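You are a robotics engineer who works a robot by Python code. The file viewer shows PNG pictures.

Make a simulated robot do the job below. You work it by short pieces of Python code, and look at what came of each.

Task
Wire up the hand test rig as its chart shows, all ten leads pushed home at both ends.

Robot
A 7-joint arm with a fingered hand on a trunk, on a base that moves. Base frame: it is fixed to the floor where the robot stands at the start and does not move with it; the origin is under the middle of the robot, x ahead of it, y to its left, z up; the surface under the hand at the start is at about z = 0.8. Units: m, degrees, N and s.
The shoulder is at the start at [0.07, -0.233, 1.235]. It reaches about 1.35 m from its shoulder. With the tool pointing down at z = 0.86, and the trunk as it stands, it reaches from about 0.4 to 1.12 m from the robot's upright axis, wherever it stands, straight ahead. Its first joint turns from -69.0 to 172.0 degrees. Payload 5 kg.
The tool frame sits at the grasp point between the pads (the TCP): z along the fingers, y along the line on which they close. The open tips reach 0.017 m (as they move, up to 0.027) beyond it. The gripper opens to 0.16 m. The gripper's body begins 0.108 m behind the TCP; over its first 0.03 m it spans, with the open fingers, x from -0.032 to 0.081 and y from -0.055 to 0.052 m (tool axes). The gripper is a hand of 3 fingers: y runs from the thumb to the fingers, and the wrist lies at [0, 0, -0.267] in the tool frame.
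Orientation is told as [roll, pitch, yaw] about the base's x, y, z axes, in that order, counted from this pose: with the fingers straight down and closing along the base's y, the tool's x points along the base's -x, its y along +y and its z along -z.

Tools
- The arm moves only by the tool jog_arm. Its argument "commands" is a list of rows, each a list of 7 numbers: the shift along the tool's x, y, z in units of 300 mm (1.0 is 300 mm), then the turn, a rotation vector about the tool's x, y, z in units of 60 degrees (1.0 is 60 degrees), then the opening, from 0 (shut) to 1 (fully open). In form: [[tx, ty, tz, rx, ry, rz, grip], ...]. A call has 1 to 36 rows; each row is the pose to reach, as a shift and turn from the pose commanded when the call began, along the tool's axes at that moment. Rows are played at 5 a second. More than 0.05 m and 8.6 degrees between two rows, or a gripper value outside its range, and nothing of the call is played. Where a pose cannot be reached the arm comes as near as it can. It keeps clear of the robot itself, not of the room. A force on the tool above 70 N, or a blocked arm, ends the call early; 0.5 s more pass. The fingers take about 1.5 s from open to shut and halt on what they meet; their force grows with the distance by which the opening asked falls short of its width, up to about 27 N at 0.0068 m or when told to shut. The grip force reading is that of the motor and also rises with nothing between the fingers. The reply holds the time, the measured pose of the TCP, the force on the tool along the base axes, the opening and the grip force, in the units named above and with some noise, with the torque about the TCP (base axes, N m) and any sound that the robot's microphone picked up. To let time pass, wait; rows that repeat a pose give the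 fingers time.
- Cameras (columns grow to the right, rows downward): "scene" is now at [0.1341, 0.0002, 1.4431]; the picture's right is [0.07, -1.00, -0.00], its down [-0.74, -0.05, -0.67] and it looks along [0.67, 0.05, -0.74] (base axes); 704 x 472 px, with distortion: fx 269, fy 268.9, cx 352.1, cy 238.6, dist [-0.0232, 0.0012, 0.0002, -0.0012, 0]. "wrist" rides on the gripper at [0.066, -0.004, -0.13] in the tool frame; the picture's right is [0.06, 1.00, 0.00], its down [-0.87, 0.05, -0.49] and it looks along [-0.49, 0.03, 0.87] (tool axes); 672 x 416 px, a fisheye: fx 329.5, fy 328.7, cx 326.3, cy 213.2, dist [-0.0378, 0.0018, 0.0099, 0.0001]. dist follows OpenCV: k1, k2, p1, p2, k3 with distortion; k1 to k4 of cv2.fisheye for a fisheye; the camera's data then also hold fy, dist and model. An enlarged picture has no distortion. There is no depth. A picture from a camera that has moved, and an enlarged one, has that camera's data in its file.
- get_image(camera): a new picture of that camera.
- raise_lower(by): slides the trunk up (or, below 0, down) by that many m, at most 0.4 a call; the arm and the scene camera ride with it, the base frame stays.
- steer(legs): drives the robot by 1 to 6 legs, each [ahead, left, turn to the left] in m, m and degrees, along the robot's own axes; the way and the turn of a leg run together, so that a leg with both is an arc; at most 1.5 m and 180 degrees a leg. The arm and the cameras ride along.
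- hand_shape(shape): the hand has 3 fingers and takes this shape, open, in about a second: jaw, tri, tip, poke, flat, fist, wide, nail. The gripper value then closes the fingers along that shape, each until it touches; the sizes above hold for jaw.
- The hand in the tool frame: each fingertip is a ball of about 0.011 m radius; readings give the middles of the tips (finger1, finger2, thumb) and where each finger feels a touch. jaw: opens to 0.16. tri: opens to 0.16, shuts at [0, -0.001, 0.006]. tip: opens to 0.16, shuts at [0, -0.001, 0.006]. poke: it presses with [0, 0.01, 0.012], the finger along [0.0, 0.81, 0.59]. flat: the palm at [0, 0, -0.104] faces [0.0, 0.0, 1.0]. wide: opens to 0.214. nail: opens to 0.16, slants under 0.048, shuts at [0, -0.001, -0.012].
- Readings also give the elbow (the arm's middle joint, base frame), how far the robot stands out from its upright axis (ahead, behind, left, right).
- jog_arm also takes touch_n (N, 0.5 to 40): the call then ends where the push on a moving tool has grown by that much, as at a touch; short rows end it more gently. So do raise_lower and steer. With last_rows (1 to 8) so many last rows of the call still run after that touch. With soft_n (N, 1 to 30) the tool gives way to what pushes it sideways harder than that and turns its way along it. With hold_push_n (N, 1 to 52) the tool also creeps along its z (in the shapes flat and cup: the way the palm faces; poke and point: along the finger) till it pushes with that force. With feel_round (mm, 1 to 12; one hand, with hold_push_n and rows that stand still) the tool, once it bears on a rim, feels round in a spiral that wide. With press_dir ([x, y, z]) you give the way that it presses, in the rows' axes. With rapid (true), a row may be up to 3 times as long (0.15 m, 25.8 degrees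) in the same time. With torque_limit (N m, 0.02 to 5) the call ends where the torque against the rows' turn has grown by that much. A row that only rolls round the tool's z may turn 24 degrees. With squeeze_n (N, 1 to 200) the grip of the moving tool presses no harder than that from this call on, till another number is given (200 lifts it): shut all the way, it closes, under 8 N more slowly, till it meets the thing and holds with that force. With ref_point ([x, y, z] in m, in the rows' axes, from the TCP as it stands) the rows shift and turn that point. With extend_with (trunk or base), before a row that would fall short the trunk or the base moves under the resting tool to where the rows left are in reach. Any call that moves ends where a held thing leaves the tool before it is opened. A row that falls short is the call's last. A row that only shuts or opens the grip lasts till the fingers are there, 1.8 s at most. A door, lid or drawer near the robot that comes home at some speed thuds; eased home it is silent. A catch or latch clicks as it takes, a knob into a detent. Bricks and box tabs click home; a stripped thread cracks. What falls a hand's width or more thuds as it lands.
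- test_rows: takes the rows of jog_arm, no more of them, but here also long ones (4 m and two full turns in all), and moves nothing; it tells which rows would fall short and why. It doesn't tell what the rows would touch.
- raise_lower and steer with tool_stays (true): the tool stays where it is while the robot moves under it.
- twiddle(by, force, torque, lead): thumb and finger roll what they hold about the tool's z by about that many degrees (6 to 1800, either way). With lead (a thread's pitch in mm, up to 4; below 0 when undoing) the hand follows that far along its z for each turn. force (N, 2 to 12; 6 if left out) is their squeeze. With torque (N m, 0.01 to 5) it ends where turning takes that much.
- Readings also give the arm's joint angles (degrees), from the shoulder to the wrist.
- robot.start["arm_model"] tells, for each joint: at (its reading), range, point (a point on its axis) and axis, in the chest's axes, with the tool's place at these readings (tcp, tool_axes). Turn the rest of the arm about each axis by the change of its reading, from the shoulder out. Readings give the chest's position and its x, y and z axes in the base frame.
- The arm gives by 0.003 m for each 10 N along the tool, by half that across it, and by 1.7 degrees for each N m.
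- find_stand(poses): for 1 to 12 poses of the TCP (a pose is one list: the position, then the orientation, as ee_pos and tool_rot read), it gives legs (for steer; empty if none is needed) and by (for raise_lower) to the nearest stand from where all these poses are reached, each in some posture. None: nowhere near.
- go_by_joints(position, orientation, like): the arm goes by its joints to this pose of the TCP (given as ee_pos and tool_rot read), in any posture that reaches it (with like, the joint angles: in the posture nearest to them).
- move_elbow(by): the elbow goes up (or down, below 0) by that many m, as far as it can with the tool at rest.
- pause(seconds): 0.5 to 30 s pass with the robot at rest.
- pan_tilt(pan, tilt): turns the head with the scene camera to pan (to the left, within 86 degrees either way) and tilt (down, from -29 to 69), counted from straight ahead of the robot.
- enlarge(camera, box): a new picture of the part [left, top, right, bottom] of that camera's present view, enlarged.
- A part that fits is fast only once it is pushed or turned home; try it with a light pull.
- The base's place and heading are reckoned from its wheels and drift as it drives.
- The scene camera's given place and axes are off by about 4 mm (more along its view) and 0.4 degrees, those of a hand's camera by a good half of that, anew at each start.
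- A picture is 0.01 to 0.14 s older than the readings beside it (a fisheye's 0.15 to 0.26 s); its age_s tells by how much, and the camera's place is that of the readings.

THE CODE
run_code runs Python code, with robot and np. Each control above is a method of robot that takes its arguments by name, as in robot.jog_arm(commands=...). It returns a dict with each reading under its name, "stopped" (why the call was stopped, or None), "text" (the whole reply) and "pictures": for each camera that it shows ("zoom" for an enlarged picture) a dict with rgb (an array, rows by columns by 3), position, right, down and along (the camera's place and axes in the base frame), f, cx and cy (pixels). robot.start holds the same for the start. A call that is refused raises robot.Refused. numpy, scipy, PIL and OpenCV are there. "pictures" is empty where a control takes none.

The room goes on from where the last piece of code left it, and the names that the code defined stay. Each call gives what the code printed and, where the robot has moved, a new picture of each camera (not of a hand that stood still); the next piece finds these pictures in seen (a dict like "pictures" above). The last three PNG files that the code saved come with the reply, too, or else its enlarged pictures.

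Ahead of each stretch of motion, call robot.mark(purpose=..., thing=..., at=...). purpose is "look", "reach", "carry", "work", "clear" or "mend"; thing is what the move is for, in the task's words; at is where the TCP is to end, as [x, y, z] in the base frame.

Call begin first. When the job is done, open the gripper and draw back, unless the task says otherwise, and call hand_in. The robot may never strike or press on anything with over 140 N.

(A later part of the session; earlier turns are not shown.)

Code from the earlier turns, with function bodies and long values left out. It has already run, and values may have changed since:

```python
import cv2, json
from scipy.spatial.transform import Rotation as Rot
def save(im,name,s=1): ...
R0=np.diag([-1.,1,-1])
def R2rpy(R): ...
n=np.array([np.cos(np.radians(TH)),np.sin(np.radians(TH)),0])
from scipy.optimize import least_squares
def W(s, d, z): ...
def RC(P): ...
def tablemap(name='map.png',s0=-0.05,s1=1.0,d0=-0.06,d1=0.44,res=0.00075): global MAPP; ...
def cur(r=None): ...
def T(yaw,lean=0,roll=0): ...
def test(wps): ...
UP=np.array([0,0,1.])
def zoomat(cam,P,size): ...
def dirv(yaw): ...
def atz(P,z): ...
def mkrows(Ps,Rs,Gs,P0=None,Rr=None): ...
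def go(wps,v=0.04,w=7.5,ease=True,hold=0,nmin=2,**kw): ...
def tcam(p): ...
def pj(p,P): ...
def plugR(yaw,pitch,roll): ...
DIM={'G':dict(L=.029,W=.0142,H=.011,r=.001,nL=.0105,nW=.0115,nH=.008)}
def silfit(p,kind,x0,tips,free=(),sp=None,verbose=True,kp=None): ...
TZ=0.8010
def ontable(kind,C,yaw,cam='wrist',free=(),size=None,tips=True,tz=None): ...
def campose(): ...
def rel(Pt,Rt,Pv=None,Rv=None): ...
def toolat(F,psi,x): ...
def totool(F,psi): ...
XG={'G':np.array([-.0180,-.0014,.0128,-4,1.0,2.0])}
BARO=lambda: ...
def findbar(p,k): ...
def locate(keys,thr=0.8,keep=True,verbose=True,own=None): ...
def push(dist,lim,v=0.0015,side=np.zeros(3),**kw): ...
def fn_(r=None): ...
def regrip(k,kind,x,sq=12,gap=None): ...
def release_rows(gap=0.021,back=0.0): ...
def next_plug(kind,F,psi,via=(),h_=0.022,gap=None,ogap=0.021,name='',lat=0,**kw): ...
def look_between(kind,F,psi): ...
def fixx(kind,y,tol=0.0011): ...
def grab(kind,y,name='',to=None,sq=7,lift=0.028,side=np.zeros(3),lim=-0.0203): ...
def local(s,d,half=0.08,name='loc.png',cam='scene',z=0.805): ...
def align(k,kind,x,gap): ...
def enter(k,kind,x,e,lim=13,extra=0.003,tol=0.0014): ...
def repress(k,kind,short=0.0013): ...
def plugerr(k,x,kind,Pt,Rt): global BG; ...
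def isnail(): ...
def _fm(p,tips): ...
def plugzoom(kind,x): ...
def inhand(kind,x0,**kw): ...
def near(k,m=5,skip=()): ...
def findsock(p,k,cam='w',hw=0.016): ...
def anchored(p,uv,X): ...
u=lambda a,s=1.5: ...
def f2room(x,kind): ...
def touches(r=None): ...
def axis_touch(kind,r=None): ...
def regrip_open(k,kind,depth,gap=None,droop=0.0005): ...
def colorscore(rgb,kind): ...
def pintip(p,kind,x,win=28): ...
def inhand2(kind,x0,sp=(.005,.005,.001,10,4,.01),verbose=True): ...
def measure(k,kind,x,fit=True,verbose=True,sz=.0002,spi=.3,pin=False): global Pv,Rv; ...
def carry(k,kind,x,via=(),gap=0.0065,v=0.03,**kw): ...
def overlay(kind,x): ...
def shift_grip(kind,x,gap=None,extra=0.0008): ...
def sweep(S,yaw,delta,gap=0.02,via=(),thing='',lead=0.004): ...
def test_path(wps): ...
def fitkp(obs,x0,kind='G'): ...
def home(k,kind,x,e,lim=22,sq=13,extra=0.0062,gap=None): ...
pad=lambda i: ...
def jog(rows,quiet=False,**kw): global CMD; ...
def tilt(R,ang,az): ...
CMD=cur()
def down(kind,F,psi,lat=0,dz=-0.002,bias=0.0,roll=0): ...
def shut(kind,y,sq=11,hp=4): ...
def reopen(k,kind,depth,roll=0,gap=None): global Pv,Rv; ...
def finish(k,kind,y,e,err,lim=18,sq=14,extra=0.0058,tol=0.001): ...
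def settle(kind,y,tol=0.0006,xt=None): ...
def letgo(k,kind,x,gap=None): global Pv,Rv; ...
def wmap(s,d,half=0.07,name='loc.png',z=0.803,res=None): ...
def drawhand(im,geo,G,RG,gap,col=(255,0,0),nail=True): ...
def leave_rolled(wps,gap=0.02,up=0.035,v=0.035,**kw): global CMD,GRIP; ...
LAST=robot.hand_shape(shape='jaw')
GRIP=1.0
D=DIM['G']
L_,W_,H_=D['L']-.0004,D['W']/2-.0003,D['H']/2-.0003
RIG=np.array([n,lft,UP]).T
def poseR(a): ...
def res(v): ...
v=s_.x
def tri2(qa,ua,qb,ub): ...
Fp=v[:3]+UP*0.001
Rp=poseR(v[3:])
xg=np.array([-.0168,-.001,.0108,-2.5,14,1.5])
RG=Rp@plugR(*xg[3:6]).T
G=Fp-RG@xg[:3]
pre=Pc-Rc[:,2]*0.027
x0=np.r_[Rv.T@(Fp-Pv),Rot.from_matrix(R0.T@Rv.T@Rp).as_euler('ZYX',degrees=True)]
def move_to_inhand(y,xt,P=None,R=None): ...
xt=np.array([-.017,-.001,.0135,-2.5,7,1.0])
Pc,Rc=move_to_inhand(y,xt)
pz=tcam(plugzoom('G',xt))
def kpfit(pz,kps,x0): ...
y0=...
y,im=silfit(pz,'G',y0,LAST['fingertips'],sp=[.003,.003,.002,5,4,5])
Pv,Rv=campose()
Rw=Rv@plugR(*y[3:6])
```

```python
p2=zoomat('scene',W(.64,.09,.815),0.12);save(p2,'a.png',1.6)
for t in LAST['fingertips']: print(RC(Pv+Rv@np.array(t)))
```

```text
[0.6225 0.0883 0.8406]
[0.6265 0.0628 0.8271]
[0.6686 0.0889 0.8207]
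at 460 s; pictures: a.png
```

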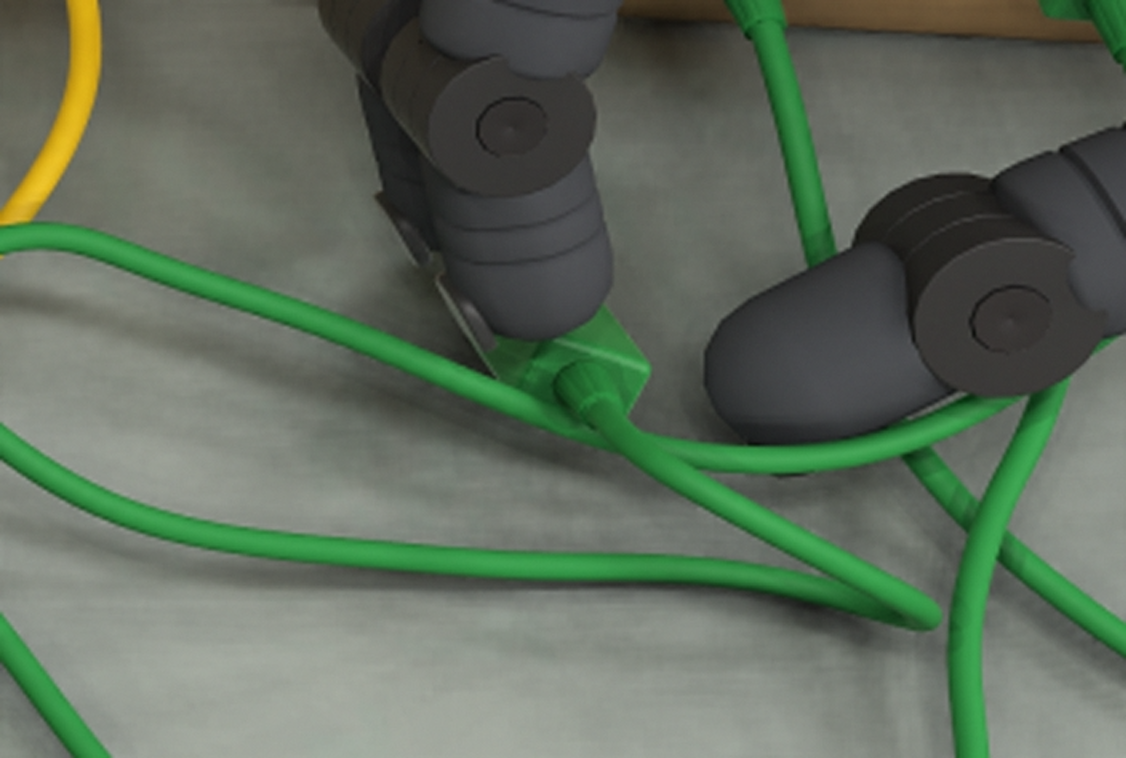

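```python
xt=np.array([-.0168,-.001,.0128,-2.5,1,1.5])
Pc,Rc=move_to_inhand(y,xt);print(R2rpy(Rc),RC(Pc))
Pm=(CMD[0]+Pc)/2-Rc[:,2]*0.002
go([(Pm,Rc,0.0235,0.003),(Pc,Rc,0.0225,0.003)],w=4,ease=False,touch_n=3,hold=1)
y,im=inhand('G',xt,sp=[.005,.005,.003,10,8,10]);save(im,'a.png')
```

```text
[ 6.5845 28.7121  8.0654] [0.6378 0.0803 0.8278]
t 461.7 rig [0.6385 0.0797 0.8268] rpy [6.7, 28.7, 8.5] F(s,-d,z) [0.2 0.  0.6] T [-0.01, 0.01, -0.01] gap 0.0237 gf 0.0 q [100, 42, -133, 74, -78, 40, 35] stop None
    fingertips: [[0.015, 0.0222, 0.006], [-0.0151, 0.0219, 0.0061], [0.0002, -0.025, 0.005]]
    joints allow a turn about the tool's z of: [140.0, -210.0]
    meas-cmd mm (s,d,z) [ 0.7 -0.6 -1. ] rot [0.1  0.   0.38]
fit F mm [-13.12   2.74   6.76] ypr [ 1.6 11.4  1.1] sd [0.48 0.15 0.68 0.55 2.7  1.21] n 157 med px 1.43 {}
at 462 s; pictures: scene, wrist, a.png
```

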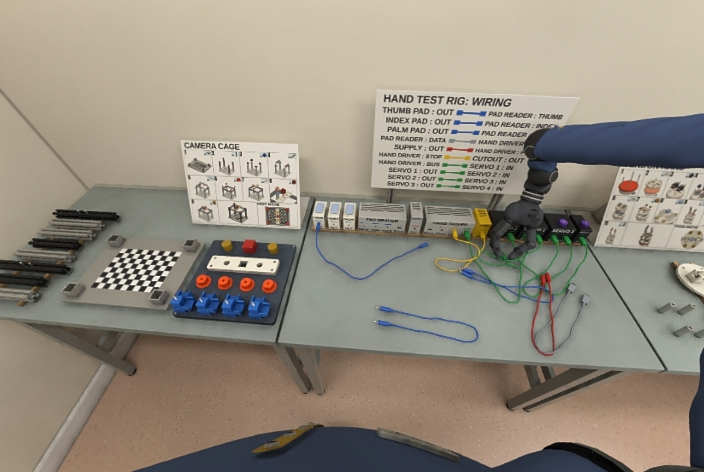

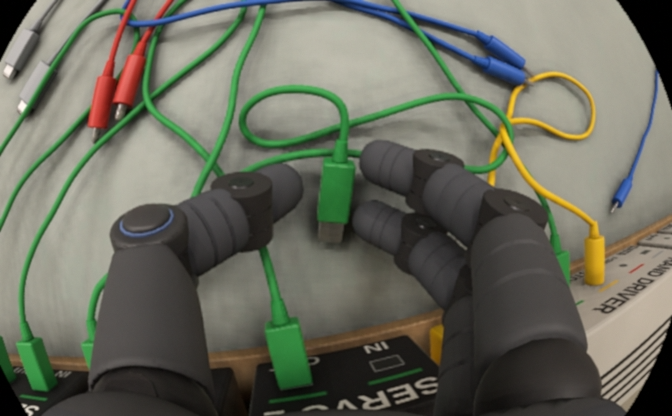

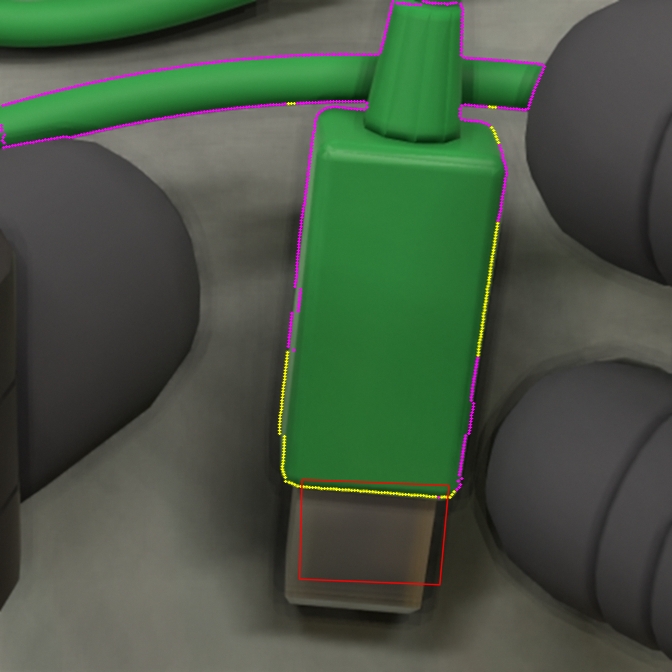

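```python
pz=tcam(plugzoom('G',xt))
y0=kpfit(pz,[((-L_,-W_,H_),(326,150)),((-L_,W_,H_),(503,165)),((0,W_,H_),(456,496)),((0,-W_,H_),(286,484)),((-L_,-W_,-H_),(318,112)),((D['nL'],-D['nW']/2,D['nH']/2),(288,603)),((D['nL'],D['nW']/2,D['nH']/2),(418,611))],xt)
y,im=silfit(pz,'G',y0,LAST['fingertips'],sp=[.003,.003,.002,5,4,5]);save(im,'a.png')
Pv,Rv=campose();Rw=Rv@plugR(*y[3:6]);print('world F',RC(Pv+Rv@y[:3]),Rot.from_matrix(RIG.T@Rw).as_euler('ZYX',degrees=True),'nose low',min((Pv+Rv@y[:3]+Rw@np.array([D['nL'],a*D['nW']/2,-D['nH']/2]))[2] for a in(-1,1)))
for t in LAST['fingertips']: print(RC(Pv+Rv@np.array(t)))
```

```text
[-0.0202  0.0025  0.0156 -3.1059 -6.2093 -3.4539] [ 0. -3.  1. -1. -3.  4.  1.  5. -0.  2. -1. -4.  2. -3.]
fit F mm [-18.82   2.35  13.84] ypr [-3.1 -4.1 -2.5] sd [0.21 0.04 0.36 0.16 1.53 0.41] n 284 med px 0.33 {}
world F [0.6374 0.0685 0.8067] [-12.7639  24.9034   2.0938] nose low 0.7982390796517967
[0.6149 0.0901 0.8317]
[0.6193 0.0641 0.8172]
[0.6631 0.0866 0.8209]
at 462 s; pictures: a.png
```

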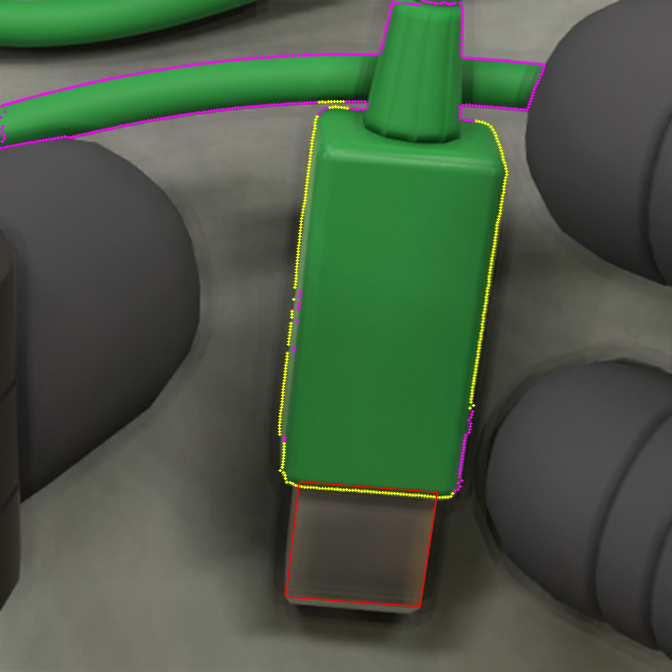

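```python
xt=np.array([-.0172,0.0,.0122,-2.5,2,0])
Pc,Rc=move_to_inhand(y,xt);print(R2rpy(Rc),RC(Pc))
go([(Pc,Rc,0.019,0.002)],w=3,ease=False,touch_n=3,hold=1)
pz=tcam(plugzoom('G',xt));best=None
for dx,dp in ((0,0),(-.002,-5),(.002,0),(0,-8)):
    try:
        yy,ii=silfit(pz,'G',xt+[dx,0.001,0.001,0,dp,-1],LAST['fingertips'],sp=[.004,.004,.002,6,5,6])
        if best is None: best=[]
        best.append((yy,ii))
    except Exception as ex: print(ex)
save(np.hstack([best[0][1],best[1][1]]),'a.png')
```

```text
[ 3.2276 22.8624  6.8125] [0.6342 0.0808 0.8248]
t 462.8 rig [0.637  0.0797 0.8271] rpy [4.7, 25.6, 7.5] F(s,-d,z) [-0.  -0.4  0. ] T [0.01, 0.01, 0.03] gap 0.0177 gf 0.0 q [101, 44, -131, 78, -76, 35, 39] stop stopped in row 3: the held thing left the tool; the commanded pose is now the measured one
    fingertips: [[0.0156, 0.0189, 0.0056], [-0.0145, 0.0201, 0.0071], [0.0001, -0.0222, 0.0052]]
    joints allow a turn about the tool's z of: [130.0, -210.0]
    stopped in row 3: the held thing left the tool; the commanded pose is now the measured one
    meas-cmd mm (s,d,z) [0. 0. 0.] rot [0. 0. 0.]
fit F mm [-18.2   -0.51   9.18] ypr [-8.2 -4.2  0.7] sd [0.22 0.04 0.42 0.25 2.28 0.46] n 244 med px 0.48 {}
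fit F mm [-18.3   -0.52   9.19] ypr [-8.3 -5.1  0.5] sd [0.23 0.04 0.47 0.24 2.17 0.45] n 244 med px 0.43 {}
fit F mm [-18.1   -0.5    9.07] ypr [-8.1 -3.8  0.7] sd [0.22 0.04 0.41 0.28 2.41 0.48] n 243 med px 0.49 {}
fit F mm [-18.2   -0.52   8.98] ypr [-8.3 -5.4  0.6] sd [0.21 0.04 0.47 0.24 2.23 0.42] n 245 med px 0.43 {}
at 463 s; pictures: scene, wrist, a.png
```

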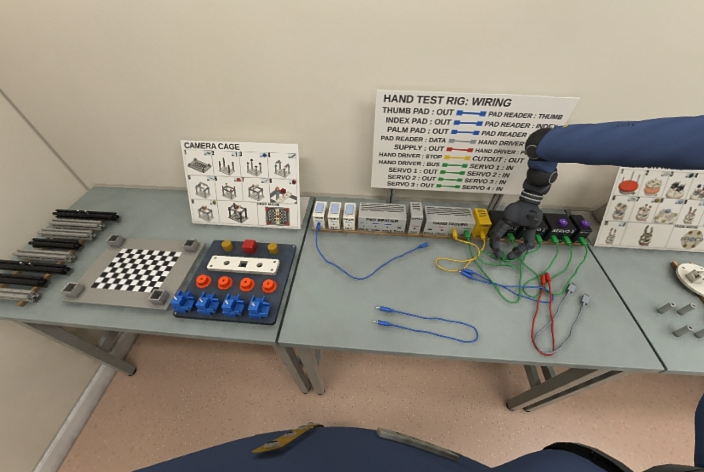

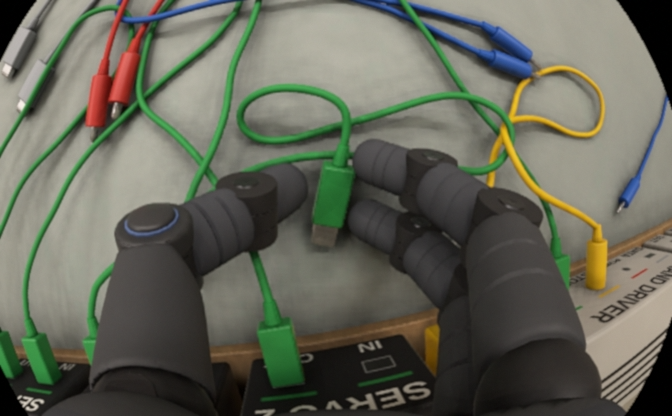

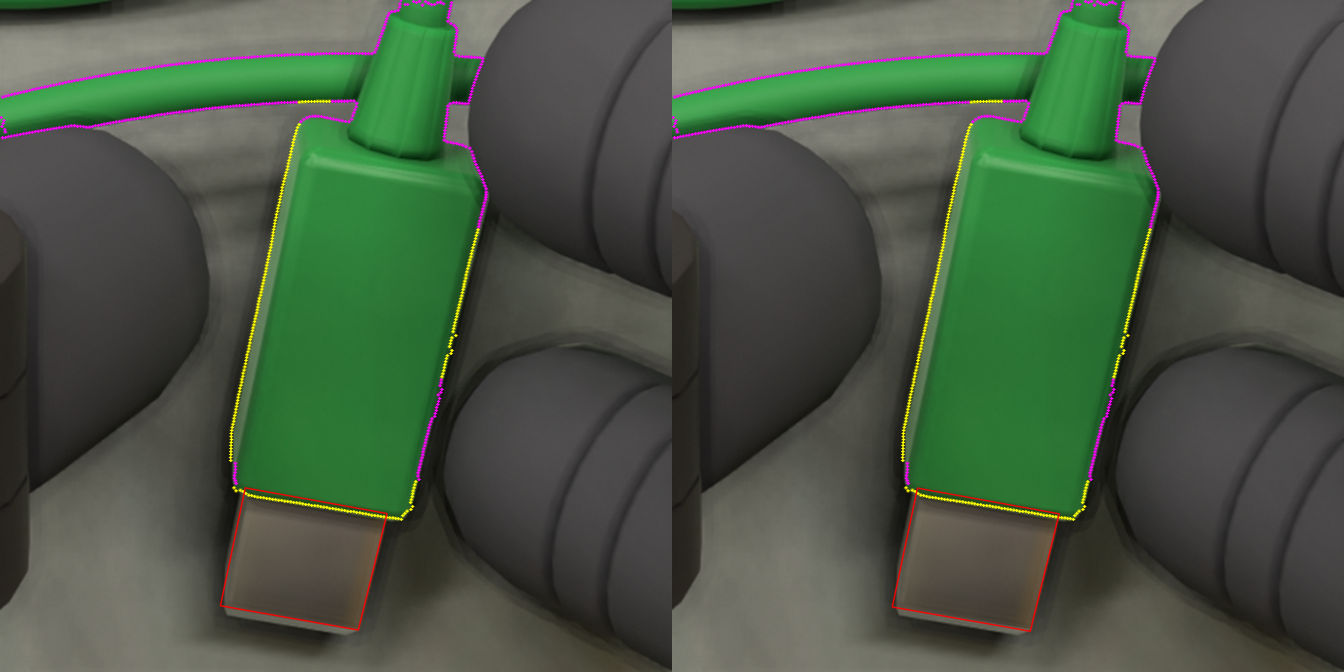

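```python
y=best[1][0];P,R=CMD;Pc=P+R@np.array([-0.0016,0.0005,0.0004])
jog(mkrows([Pc]*2,[R]*2,[GRIP]*2),quiet=True)
jog(mkrows([Pc]*2,[R]*2,[0]*2),squeeze_n=11)
x,im=inhand('G',np.array([-.0168,-.001,.0095,-3,-4,0]),sp=[.004,.004,.002,6,5,6]);save(im,'a.png')
```

```text
t 464.9 rig [0.638  0.0787 0.8258] rpy [4.6, 25.5, 7.7] F(s,-d,z) [-0.2  0.3  1.1] T [0.03, 0.0, -0.04] gap 0.0055 gf 11.2 q [101, 44, -131, 77, -76, 35, 39] stop None
    mean force: [-0.12, 0.1, 0.66]
    fingertips: [[0.0147, 0.0125, 0.0056], [-0.0155, 0.0148, 0.0078], [-0.0006, -0.0152, 0.0045]]
    touch: [[0.0132, 0.0085, 0.0161], [-0.0152, 0.0081, 0.0104], [-0.0033, -0.0065, 0.0066]]
    joints allow a turn about the tool's z of: [130.0, -210.0]
    meas-cmd mm (s,d,z) [ 1.3  0.4 -0.3] rot [-0.08 -0.11  0.24]
fit F mm [-8.38 -1.51 -5.56] ypr [-5.9  0.1  3.9] sd [0.36 0.3  0.59 0.67 4.02 3.19] n 59 med px 2.07 {}
at 465 s; pictures: scene, wrist, a.png
```

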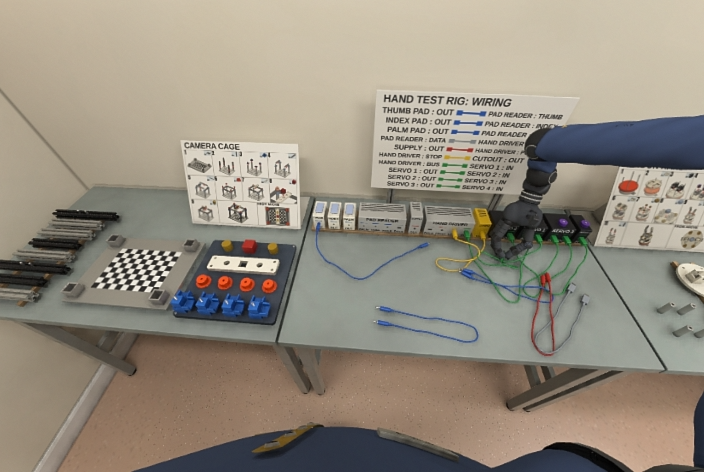

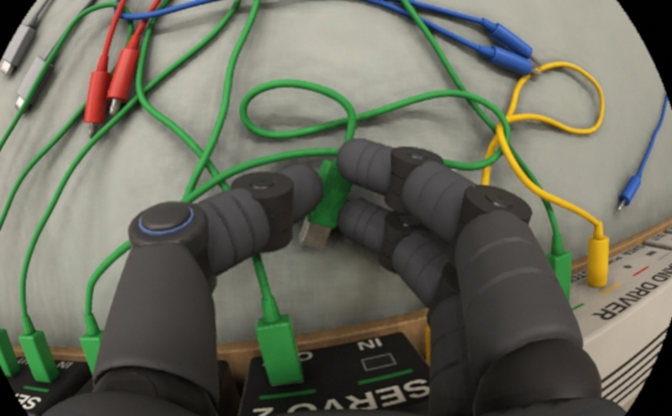

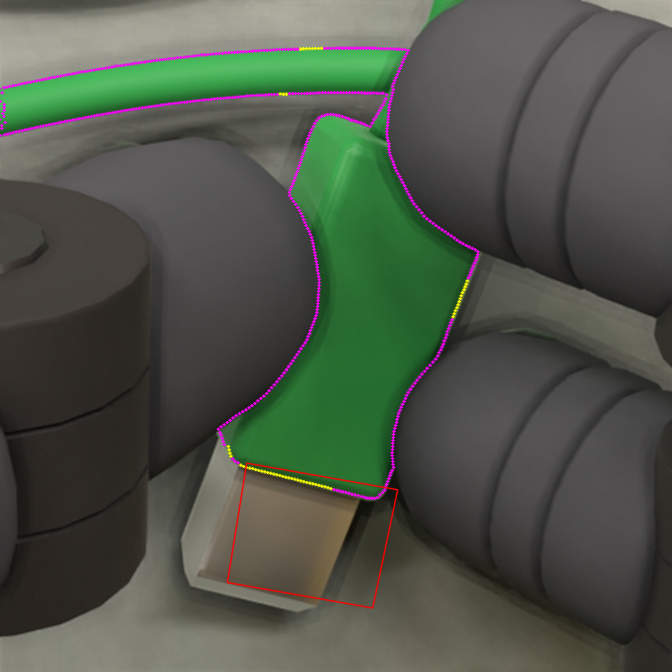

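```python
pz=tcam(plugzoom('G',np.array([-.0168,-.001,.0095,-3,-4,0])))
y0=kpfit(pz,[((-L_,-W_,H_),(352,148)),((0,W_,H_),(385,497)),((0,-W_,H_),(238,463)),((0,-W_,-H_),(218,430)),((-L_,-W_,-H_),(320,115)),((D['nL'],-D['nW']/2,D['nH']/2),(200,575)),((D['nL'],D['nW']/2,D['nH']/2),(315,603)),((D['nL'],-D['nW']/2,-D['nH']/2),(182,535))],np.array([-.0168,-.001,.0095,-12,-15,-15]))
x,im=silfit(pz,'G',y0,LAST['fingertips'],sp=[.002,.002,.002,3,4,4]);save(im,'a.png')
Pv,Rv=campose();Rw=Rv@plugR(*x[3:6]);print('world F',RC(Pv+Rv@x[:3]),Rot.from_matrix(RIG.T@Rw).as_euler('ZYX',degrees=True))
```

```text
[ -0.0212  -0.0038   0.0139 -17.4919 -13.2551 -11.4117] [ 2. -3. -5.  5. -3.  1. -7. -8.  1.  4.  3. -0.  6. -1.  4.  3.]
fit F mm [-19.87  -3.74  11.59] ypr [-16.6 -12.3 -10.3] sd [0.27 0.23 0.7  0.67 1.65 1.63] n 105 med px 0.28 {}
world F [0.6416 0.0649 0.8068] [-27.3125  13.5032 -13.3898]
at 465 s; pictures: a.png
```

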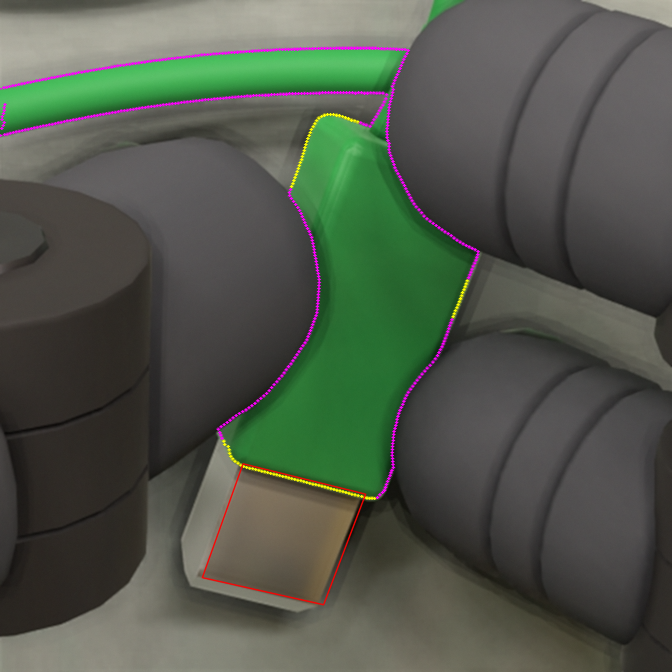

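```python
robot.mark(purpose='mend',thing='green plug: lay it flat on free table',at=list(W(.44,.25,.82)))
P,R=CMD
go([(P+UP*0.006,R,None,0.002),(P+UP*0.028-n*0.012,T(14,-15,2),None,0.006)],ease=False,hold=1)
if not LAST['stopped']:
    x,im=inhand('G',x,sp=[.003,.003,.002,5,5,5]);save(im,'a.png')
```

```text
t 467.1 rig [0.6366 0.0917 0.8546] rpy [2.1, 15.0, 14.1] F(s,-d,z) [1.1 0.8 0. ] T [0.06, 0.0, 0.0] gap 0.0015 gf 4.8 q [106, 49, -130, 91, -72, 22, 42] stop None
    fingertips: [[0.0148, 0.0088, 0.0052], [-0.0151, 0.0126, 0.006], [0.0006, -0.0089, 0.0032]]
    touch: [-, [-0.0097, 0.0089, 0.0175], [-0.0047, -0.0028, 0.0088]]
    joints allow a turn about the tool's z of: [130.0, -210.0]
    meas-cmd mm (s,d,z) [-0.1  1.4  0.5] rot [0.09 0.02 0.07]
fit F mm [-15.96  -5.26   5.79] ypr [-18.2  -5.9 -13.5] sd [0.24 0.57 0.54 1.6  3.93 3.82] n 69 med px 0.37 {}
at 467 s; pictures: scene, wrist, a.png
```

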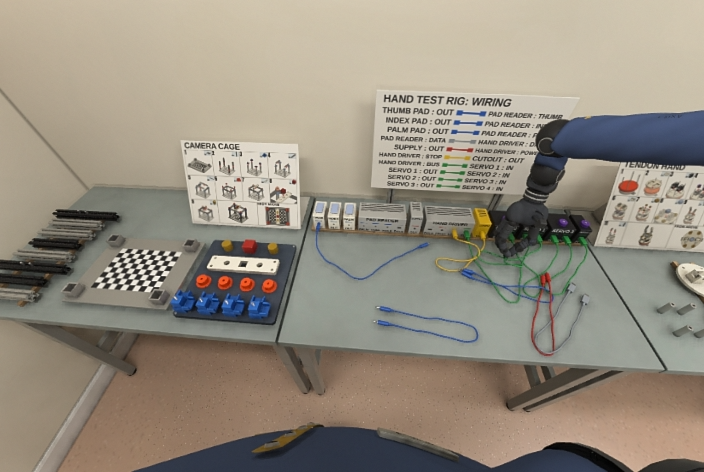

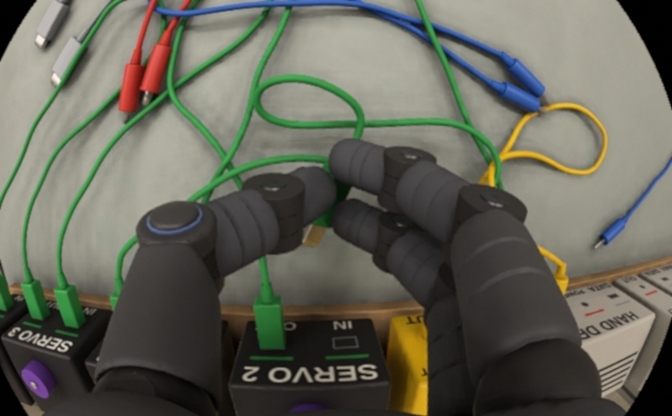

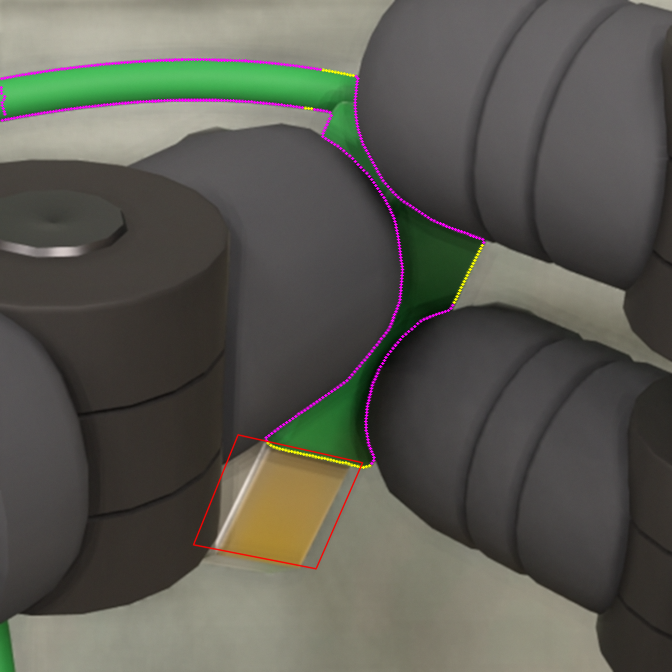

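```python
go([(W(.620,.14,.862),T(42,-8,0),None),(W(.56,.215,.855),T(95,-5,0),None),(W(.49,.25,.842),T(135,-5,0),None),(W(.435,.255,.836),T(162,-5,0),None)],v=0.022,hold=1)
tablemap()
```

```text
t 471.8 rig [0.4339 0.2558 0.8349] rpy [-0.2, 5.1, 162.1] F(s,-d,z) [-0.4 -1.2 -0.6] T [0.0, -0.01, 0.03] gap 0.0 gf 4.9 q [103, 47, -124, 132, -68, -14, -64] stop None
    fingertips: [[0.0147, 0.008, 0.006], [-0.0157, 0.0111, 0.007], [-0.0003, -0.0087, 0.0039]]
    touch: [-, [-0.01, 0.0094, 0.0188], [-0.0045, -0.0029, 0.0096]]
    joints allow a turn about the tool's z of: [230.0, -110.0]
    meas-cmd mm (s,d,z) [-1.1  0.8 -1.1] rot [ 0.16 -0.16  0.12]
at 472 s; pictures: scene, wrist, map.png
```

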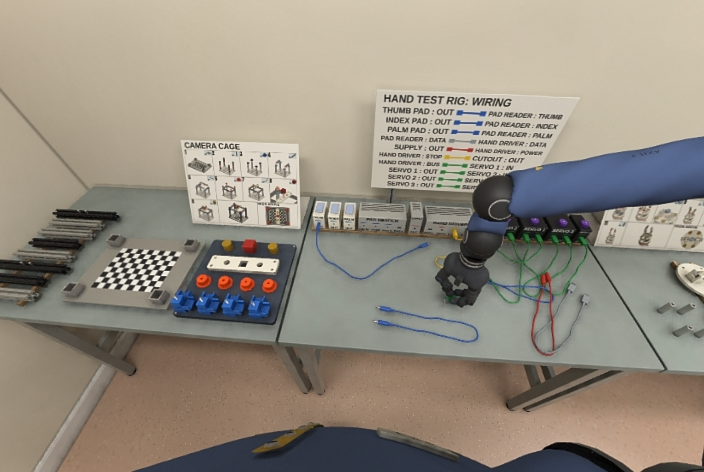

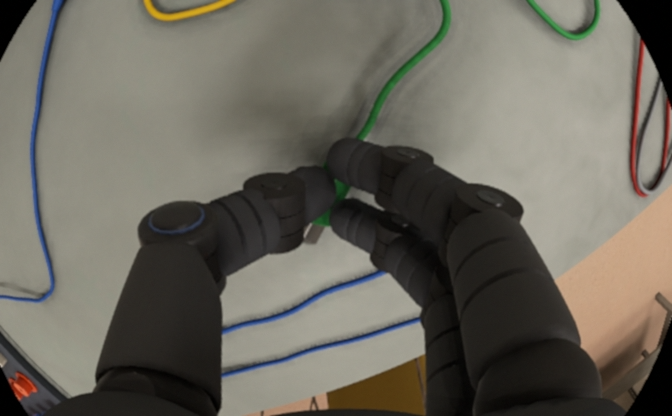

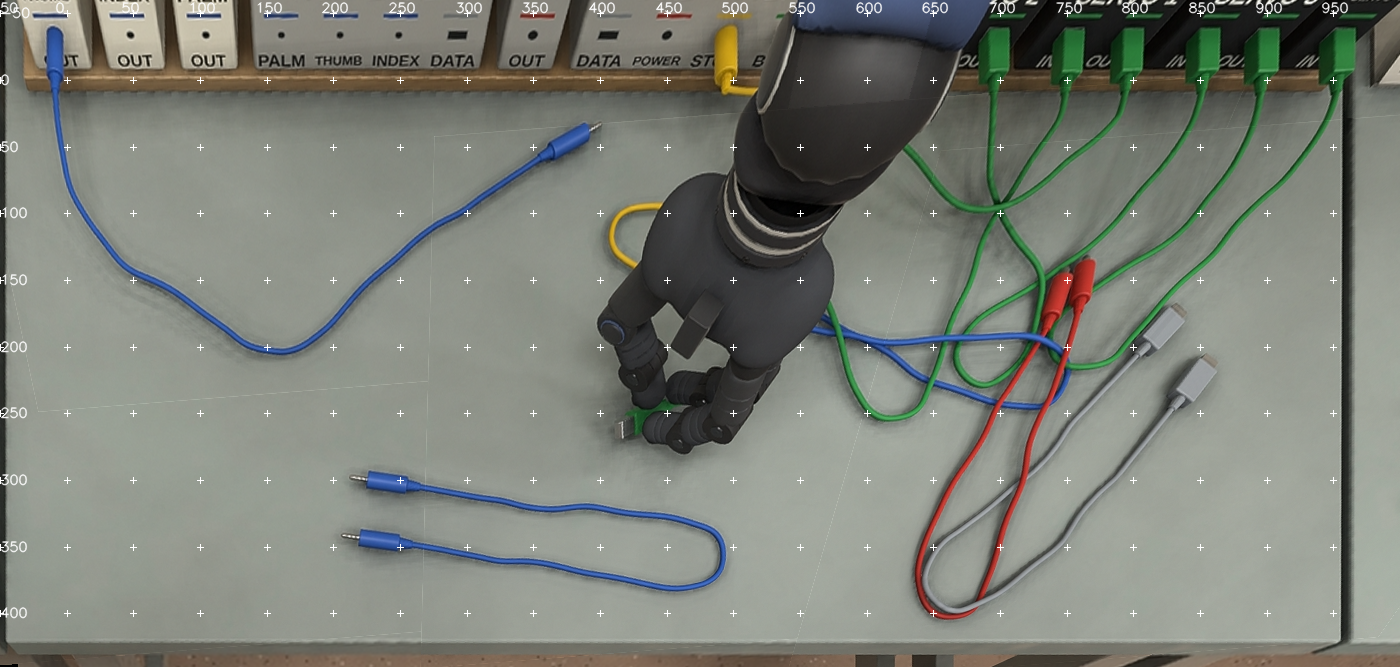

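```python
pz=tcam(plugzoom('G',np.array([-.018,-.004,.016,-20,-5,-20])));p2=zoomat('scene',cur()[0]-UP*0.015,0.09)
save(np.hstack([pz['rgb'],cv2.resize(p2['rgb'],(int(672*p2['rgb'].shape[1]/p2['rgb'].shape[0]),672))]),'a.png')
```

```text
at 472 s; pictures: a.png
```

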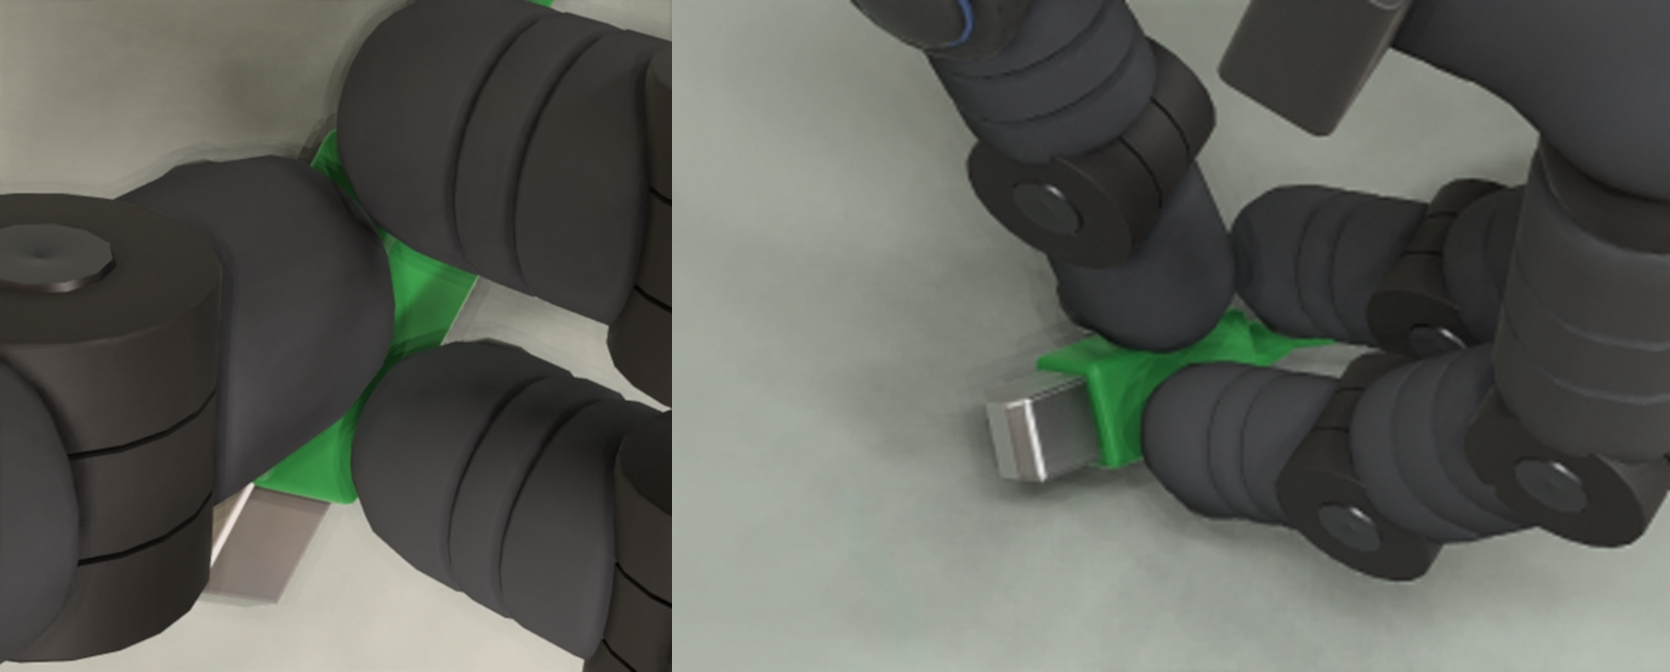

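```python
P,R=CMD;C=P+R@np.array([-.004,0.0,.017]);Q=Rot.from_rotvec(dirv(140)*np.radians(25)).as_matrix()
C1=atz(C,0.8115);P1=C1+Q@(P-C);R1=Q@R;print(RC(C),RC(P1),R2rpy(R1))
go([(P1,R1,None,0.004),(P1-UP*0.005,R1,None,0.002)],w=6,ease=False,touch_n=1.5)
P,R=CMD
go([(P,R,0.024),(P+UP*0.012,T(150,0,5),0.026,0.006)],hold=1)
F,psi,im=ontable('G',atz(C,.806),140);save(im,'a.png')
```

```text
[0.4336 0.257  0.8187] [0.4311 0.2489 0.8268] [ 23.1453  -4.5152 162.0996]
t 474.0 rig [0.4308 0.2493 0.8238] rpy [23.3, -4.5, 162.2] F(s,-d,z) [ 0.3 -0.8  0.6] T [-0.01, -0.03, 0.01] gap 0.0 gf 8.0 q [103, 31, -129, 116, -75, 10, -66] stop stopped in row 8: the force on the tool changed by as much as was asked; the commanded pose now lies on the row's line, as far along as the tool got
    fingertips: [[0.0157, 0.0065, 0.0039], [-0.0157, 0.0111, 0.007], [0.0007, -0.0072, 0.0035]]
    touch: [[0.0075, 0.0047, 0.0095], [-0.01, 0.0073, 0.0181], [-0.0038, -0.0037, 0.0098]]
    joints allow a turn about the tool's z of: [240.0, -110.0]
    stopped in row 8: the force on the tool changed by as much as was asked; the commanded pose now lies on the row's line, as far along as the tool got
    meas-cmd mm (s,d,z) [-0.7 -0.2  0.2] rot [-0.15  0.03  0.11]
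t 476.9 rig [0.4301 0.2486 0.8365] rpy [4.9, 0.1, 150.1] F(s,-d,z) [-0.2 -0.4  0.1] T [-0.03, 0.0, 0.0] gap 0.0258 gf 0.1 q [104, 44, -126, 126, -67, -4, -54] stop None
    fingertips: [[0.0157, 0.0242, 0.0061], [-0.0157, 0.0239, 0.0072], [-0.0003, -0.0247, 0.0052]]
    joints allow a turn about the tool's z of: [230.0, -120.0]
    meas-cmd mm (s,d,z) [-1.4 -1.   0.9] rot [ 0.04 -0.14  0.1 ]
G wrist F rig [0.4191 0.2536 0.8066] yaw 106.0 []
at 477 s; pictures: scene, wrist, a.png
```

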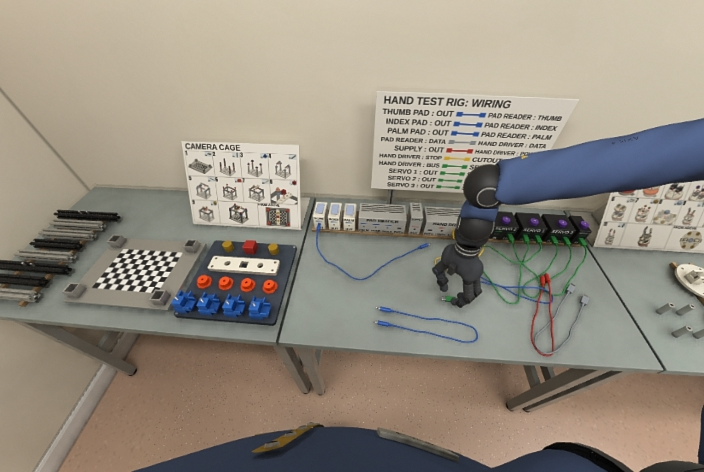

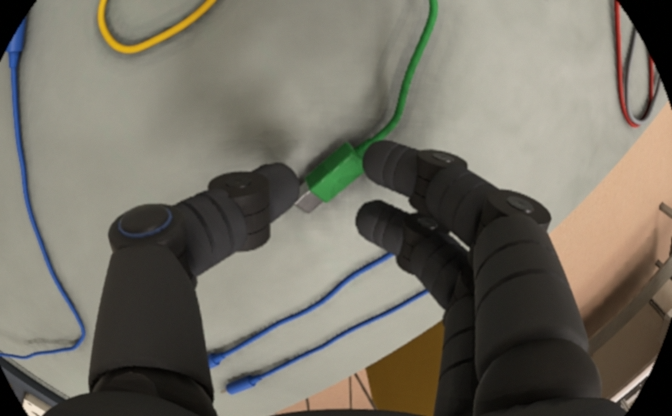

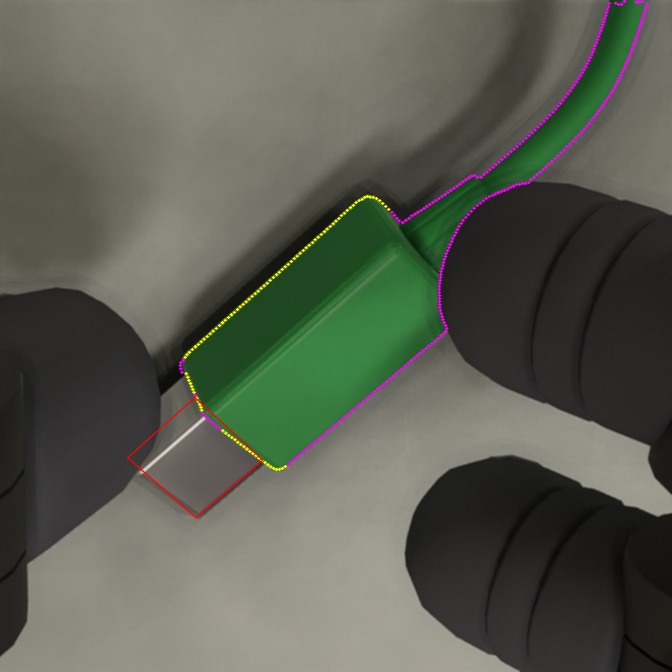

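```python
DIM['G90']=dict(DIM['G'],W=DIM['G']['H'],H=DIM['G']['W'],nW=DIM['G']['nH'],nH=DIM['G']['nW'])
Pv,Rv=campose();ims=[]
pz=tcam(zoomat('wrist',F-dirv(psi)*0.012,0.075))
for r_ in (-90,-60,0):
    x0=totool(atz(F,TZ+.0073),psi);x0[5]+=r_
    yy,ii=silfit(pz,'G',x0,LAST['fingertips'],sp=[.005,.005,.001,10,3,20]);ims.append(ii)
    Rw=Rv@plugR(*yy[3:6]);print('world',RC(Pv+Rv@yy[:3]),Rot.from_matrix(Rw).as_euler('ZYX',degrees=True))
p2=zoomat('scene',F-dirv(psi)*0.015,0.09)
save(np.hstack([ims[0],cv2.resize(p2['rgb'],(int(672*p2['rgb'].shape[1]/p2['rgb'].shape[0]),672))]),'a.png')
```

```text
fit F mm [-11.19  -6.66  28.09] ypr [ -43.9   -2.  -131.3] sd [0.22 0.08 0.53 0.5  1.5  2.63] n 152 med px 0.16 {}
world [0.4197 0.253  0.8095] [ 106.1497    1.457  -127.9258]
fit F mm [-11.11  -6.63  28.01] ypr [-44.3  -3.4 -22.1] sd [0.22 0.07 0.53 0.39 1.14 2.27] n 170 med px 0.22 {}
world [0.4198 0.2529 0.8096] [105.5676   0.0178 -18.7423]
fit F mm [-11.18  -6.62  28.17] ypr [-44.3  -3.2 -21.1] sd [0.21 0.08 0.51 0.41 1.2  2.45] n 170 med px 0.21 {}
world [0.4198 0.253  0.8095] [105.6508   0.2235 -17.6648]
at 477 s; pictures: a.png
```

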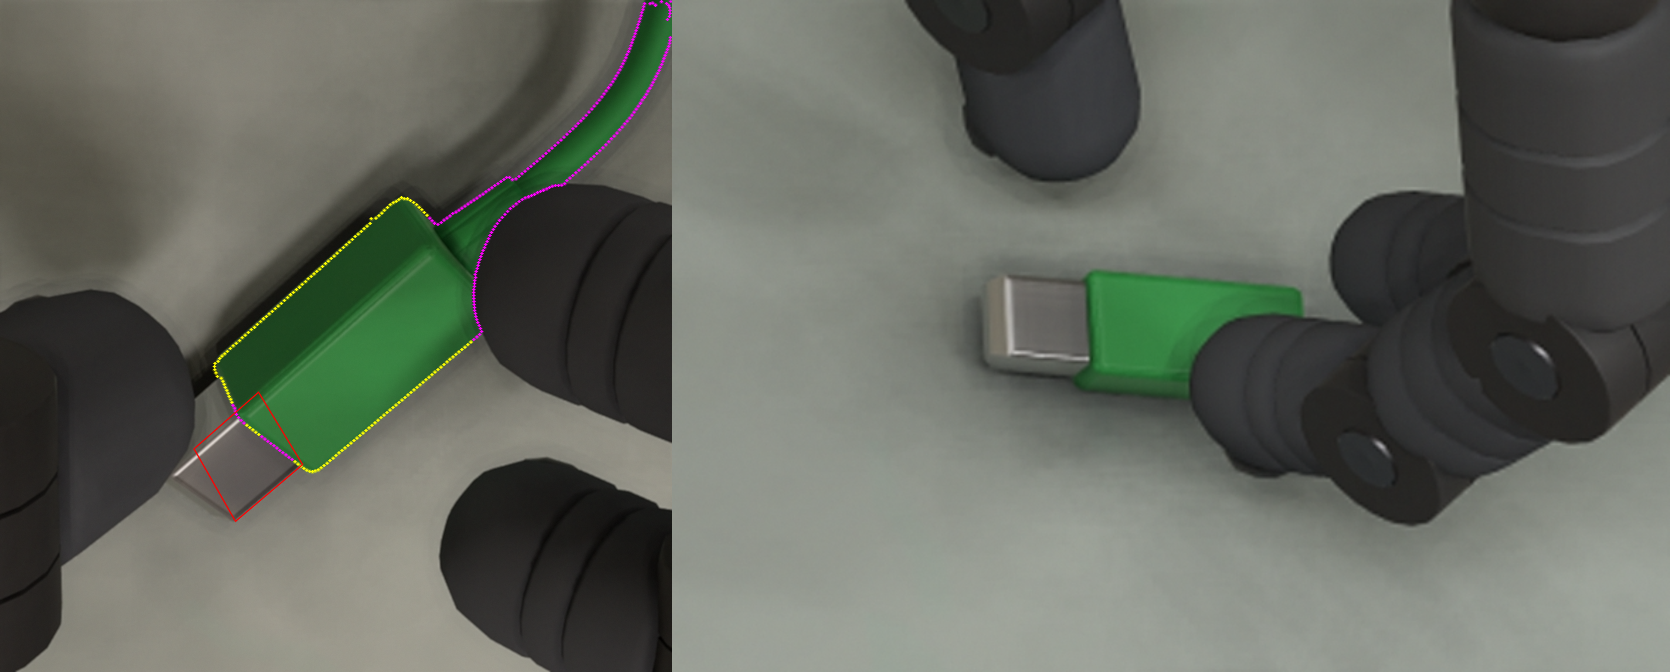

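```python
F=Pv+Rv@yy[:3];psi=105.7;F=atz(F,TZ+.0056)+np.cross(UP,dirv(psi))*(-0.0005)
G,RG=toolat(F,psi,XG['G']);Pc,Rc=rel(G,RG);gap=0.0245
robot.mark(purpose='mend',thing='green plug: grip anew',at=list(G))
go([(Pc+UP*0.017,Rc,gap),(Pc+UP*0.006,Rc,gap,0.005),(Pc-UP*0.002,Rc,gap,0.003)],ease=False,touch_n=2.5)
x0=totool(F,psi);x0[2]=.012;x0[5]=-18
y,im=inhand('G',x0,sp=[.005,.005,.0015,10,2,10]);save(im,'a.png')
```

```text
t 480.5 rig [0.4361 0.2549 0.8184] rpy [-0.6, -0.5, 108.6] F(s,-d,z) [-0.4  0.1  0.8] T [0.02, -0.04, 0.01] gap 0.0245 gf 0.1 q [102, 49, -125, 129, -64, -10, -16] stop stopped in row 16: the force on the tool changed by as much as was asked; the commanded pose now lies on the row's line, as far along as the tool got
    fingertips: [[0.0151, 0.0228, 0.0053], [-0.0151, 0.0234, 0.0061], [-0.0003, -0.0239, 0.0054]]
    touch: [[0.021, 0.0203, 0.0179], -, [0.0067, -0.0285, 0.0194]]
    joints allow a turn about the tool's z of: [190.0, -150.0]
    stopped in row 16: the force on the tool changed by as much as was asked; the commanded pose now lies on the row's line, as far along as the tool got
    meas-cmd mm (s,d,z) [-0.3  1.   0.1] rot [ 0.01 -0.26  0.4 ]
fit F mm [-16.71   0.67  11.64] ypr [ -2.5   0.7 -17.9] sd [0.17 0.03 0.23 0.11 0.83 0.65] n 316 med px 0.37 {}
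at 481 s; pictures: scene, wrist, a.png
```

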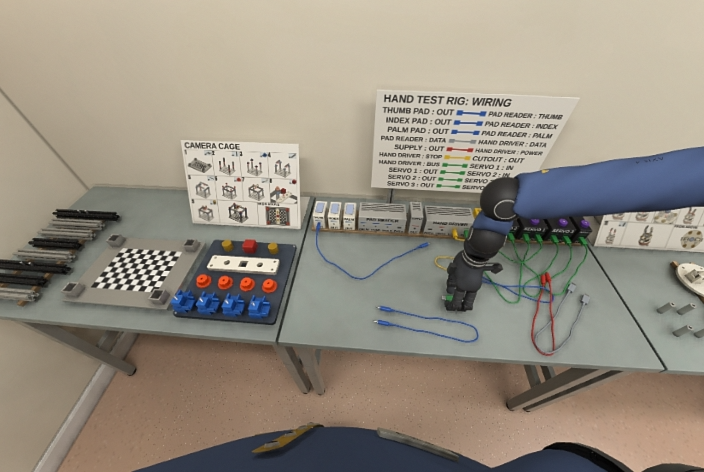

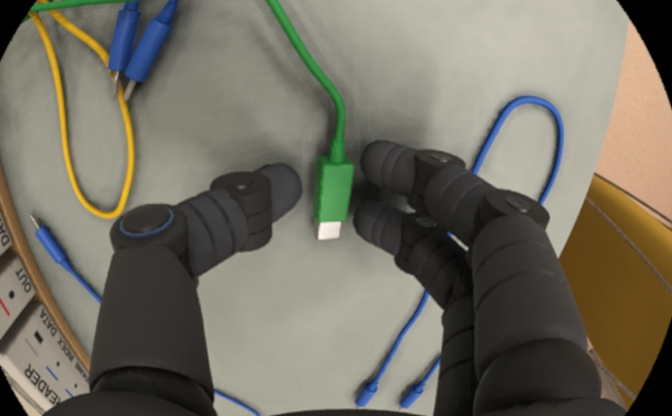

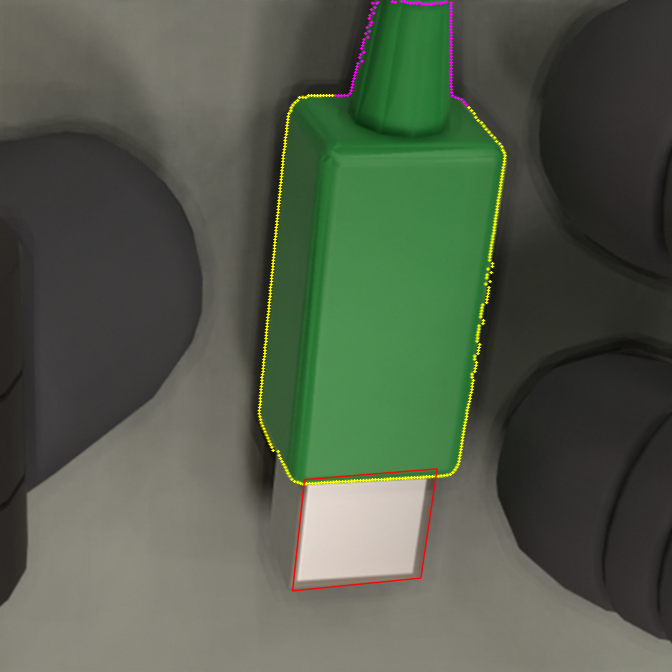

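```python
jog(mkrows([CMD[0]]*2,[CMD[1]]*2,[0,0]),squeeze_n=11,hold_push_n=4)
ims=[]
for r_ in (0,-15):
    yy,ii=inhand('G',np.array([-.0167,-.0012,.0128,-2.5,0.5,r_]),sp=[.003,.003,.001,5,2,8]);ims.append(ii)
save(np.hstack(ims),'a.png')
```

```text
t 481.8 rig [0.436  0.2546 0.8181] rpy [-0.6, -0.5, 108.6] F(s,-d,z) [-1.3 -0.3  2.3] T [-0.02, -0.04, -0.03] gap 0.0119 gf 11.4 q [102, 49, -125, 129, -64, -10, -16] stop None
    mean force: [0.65, 0.23, 4.16]
    fingertips: [[0.0145, 0.0184, 0.0056], [-0.0151, 0.0156, 0.0051], [0.0007, -0.016, 0.0059]]
    touch: [[0.0153, 0.0104, 0.0077], [-0.0133, 0.0088, 0.009], [0.0001, -0.0078, 0.0086]]
    joints allow a turn about the tool's z of: [190.0, -150.0]
    meas-cmd mm (s,d,z) [0. 0. 0.] rot [0. 0. 0.]
fit F mm [-15.03  -0.78  11.77] ypr [ -2.4   1.  -14.2] sd [0.22 0.16 0.26 0.48 1.45 1.44] n 139 med px 0.58 {}
fit F mm [-15.12  -0.91  11.83] ypr [ -2.8   0.4 -15.2] sd [0.18 0.15 0.24 0.43 1.31 1.33] n 141 med px 0.57 {}
at 482 s; pictures: scene, wrist, a.png
```

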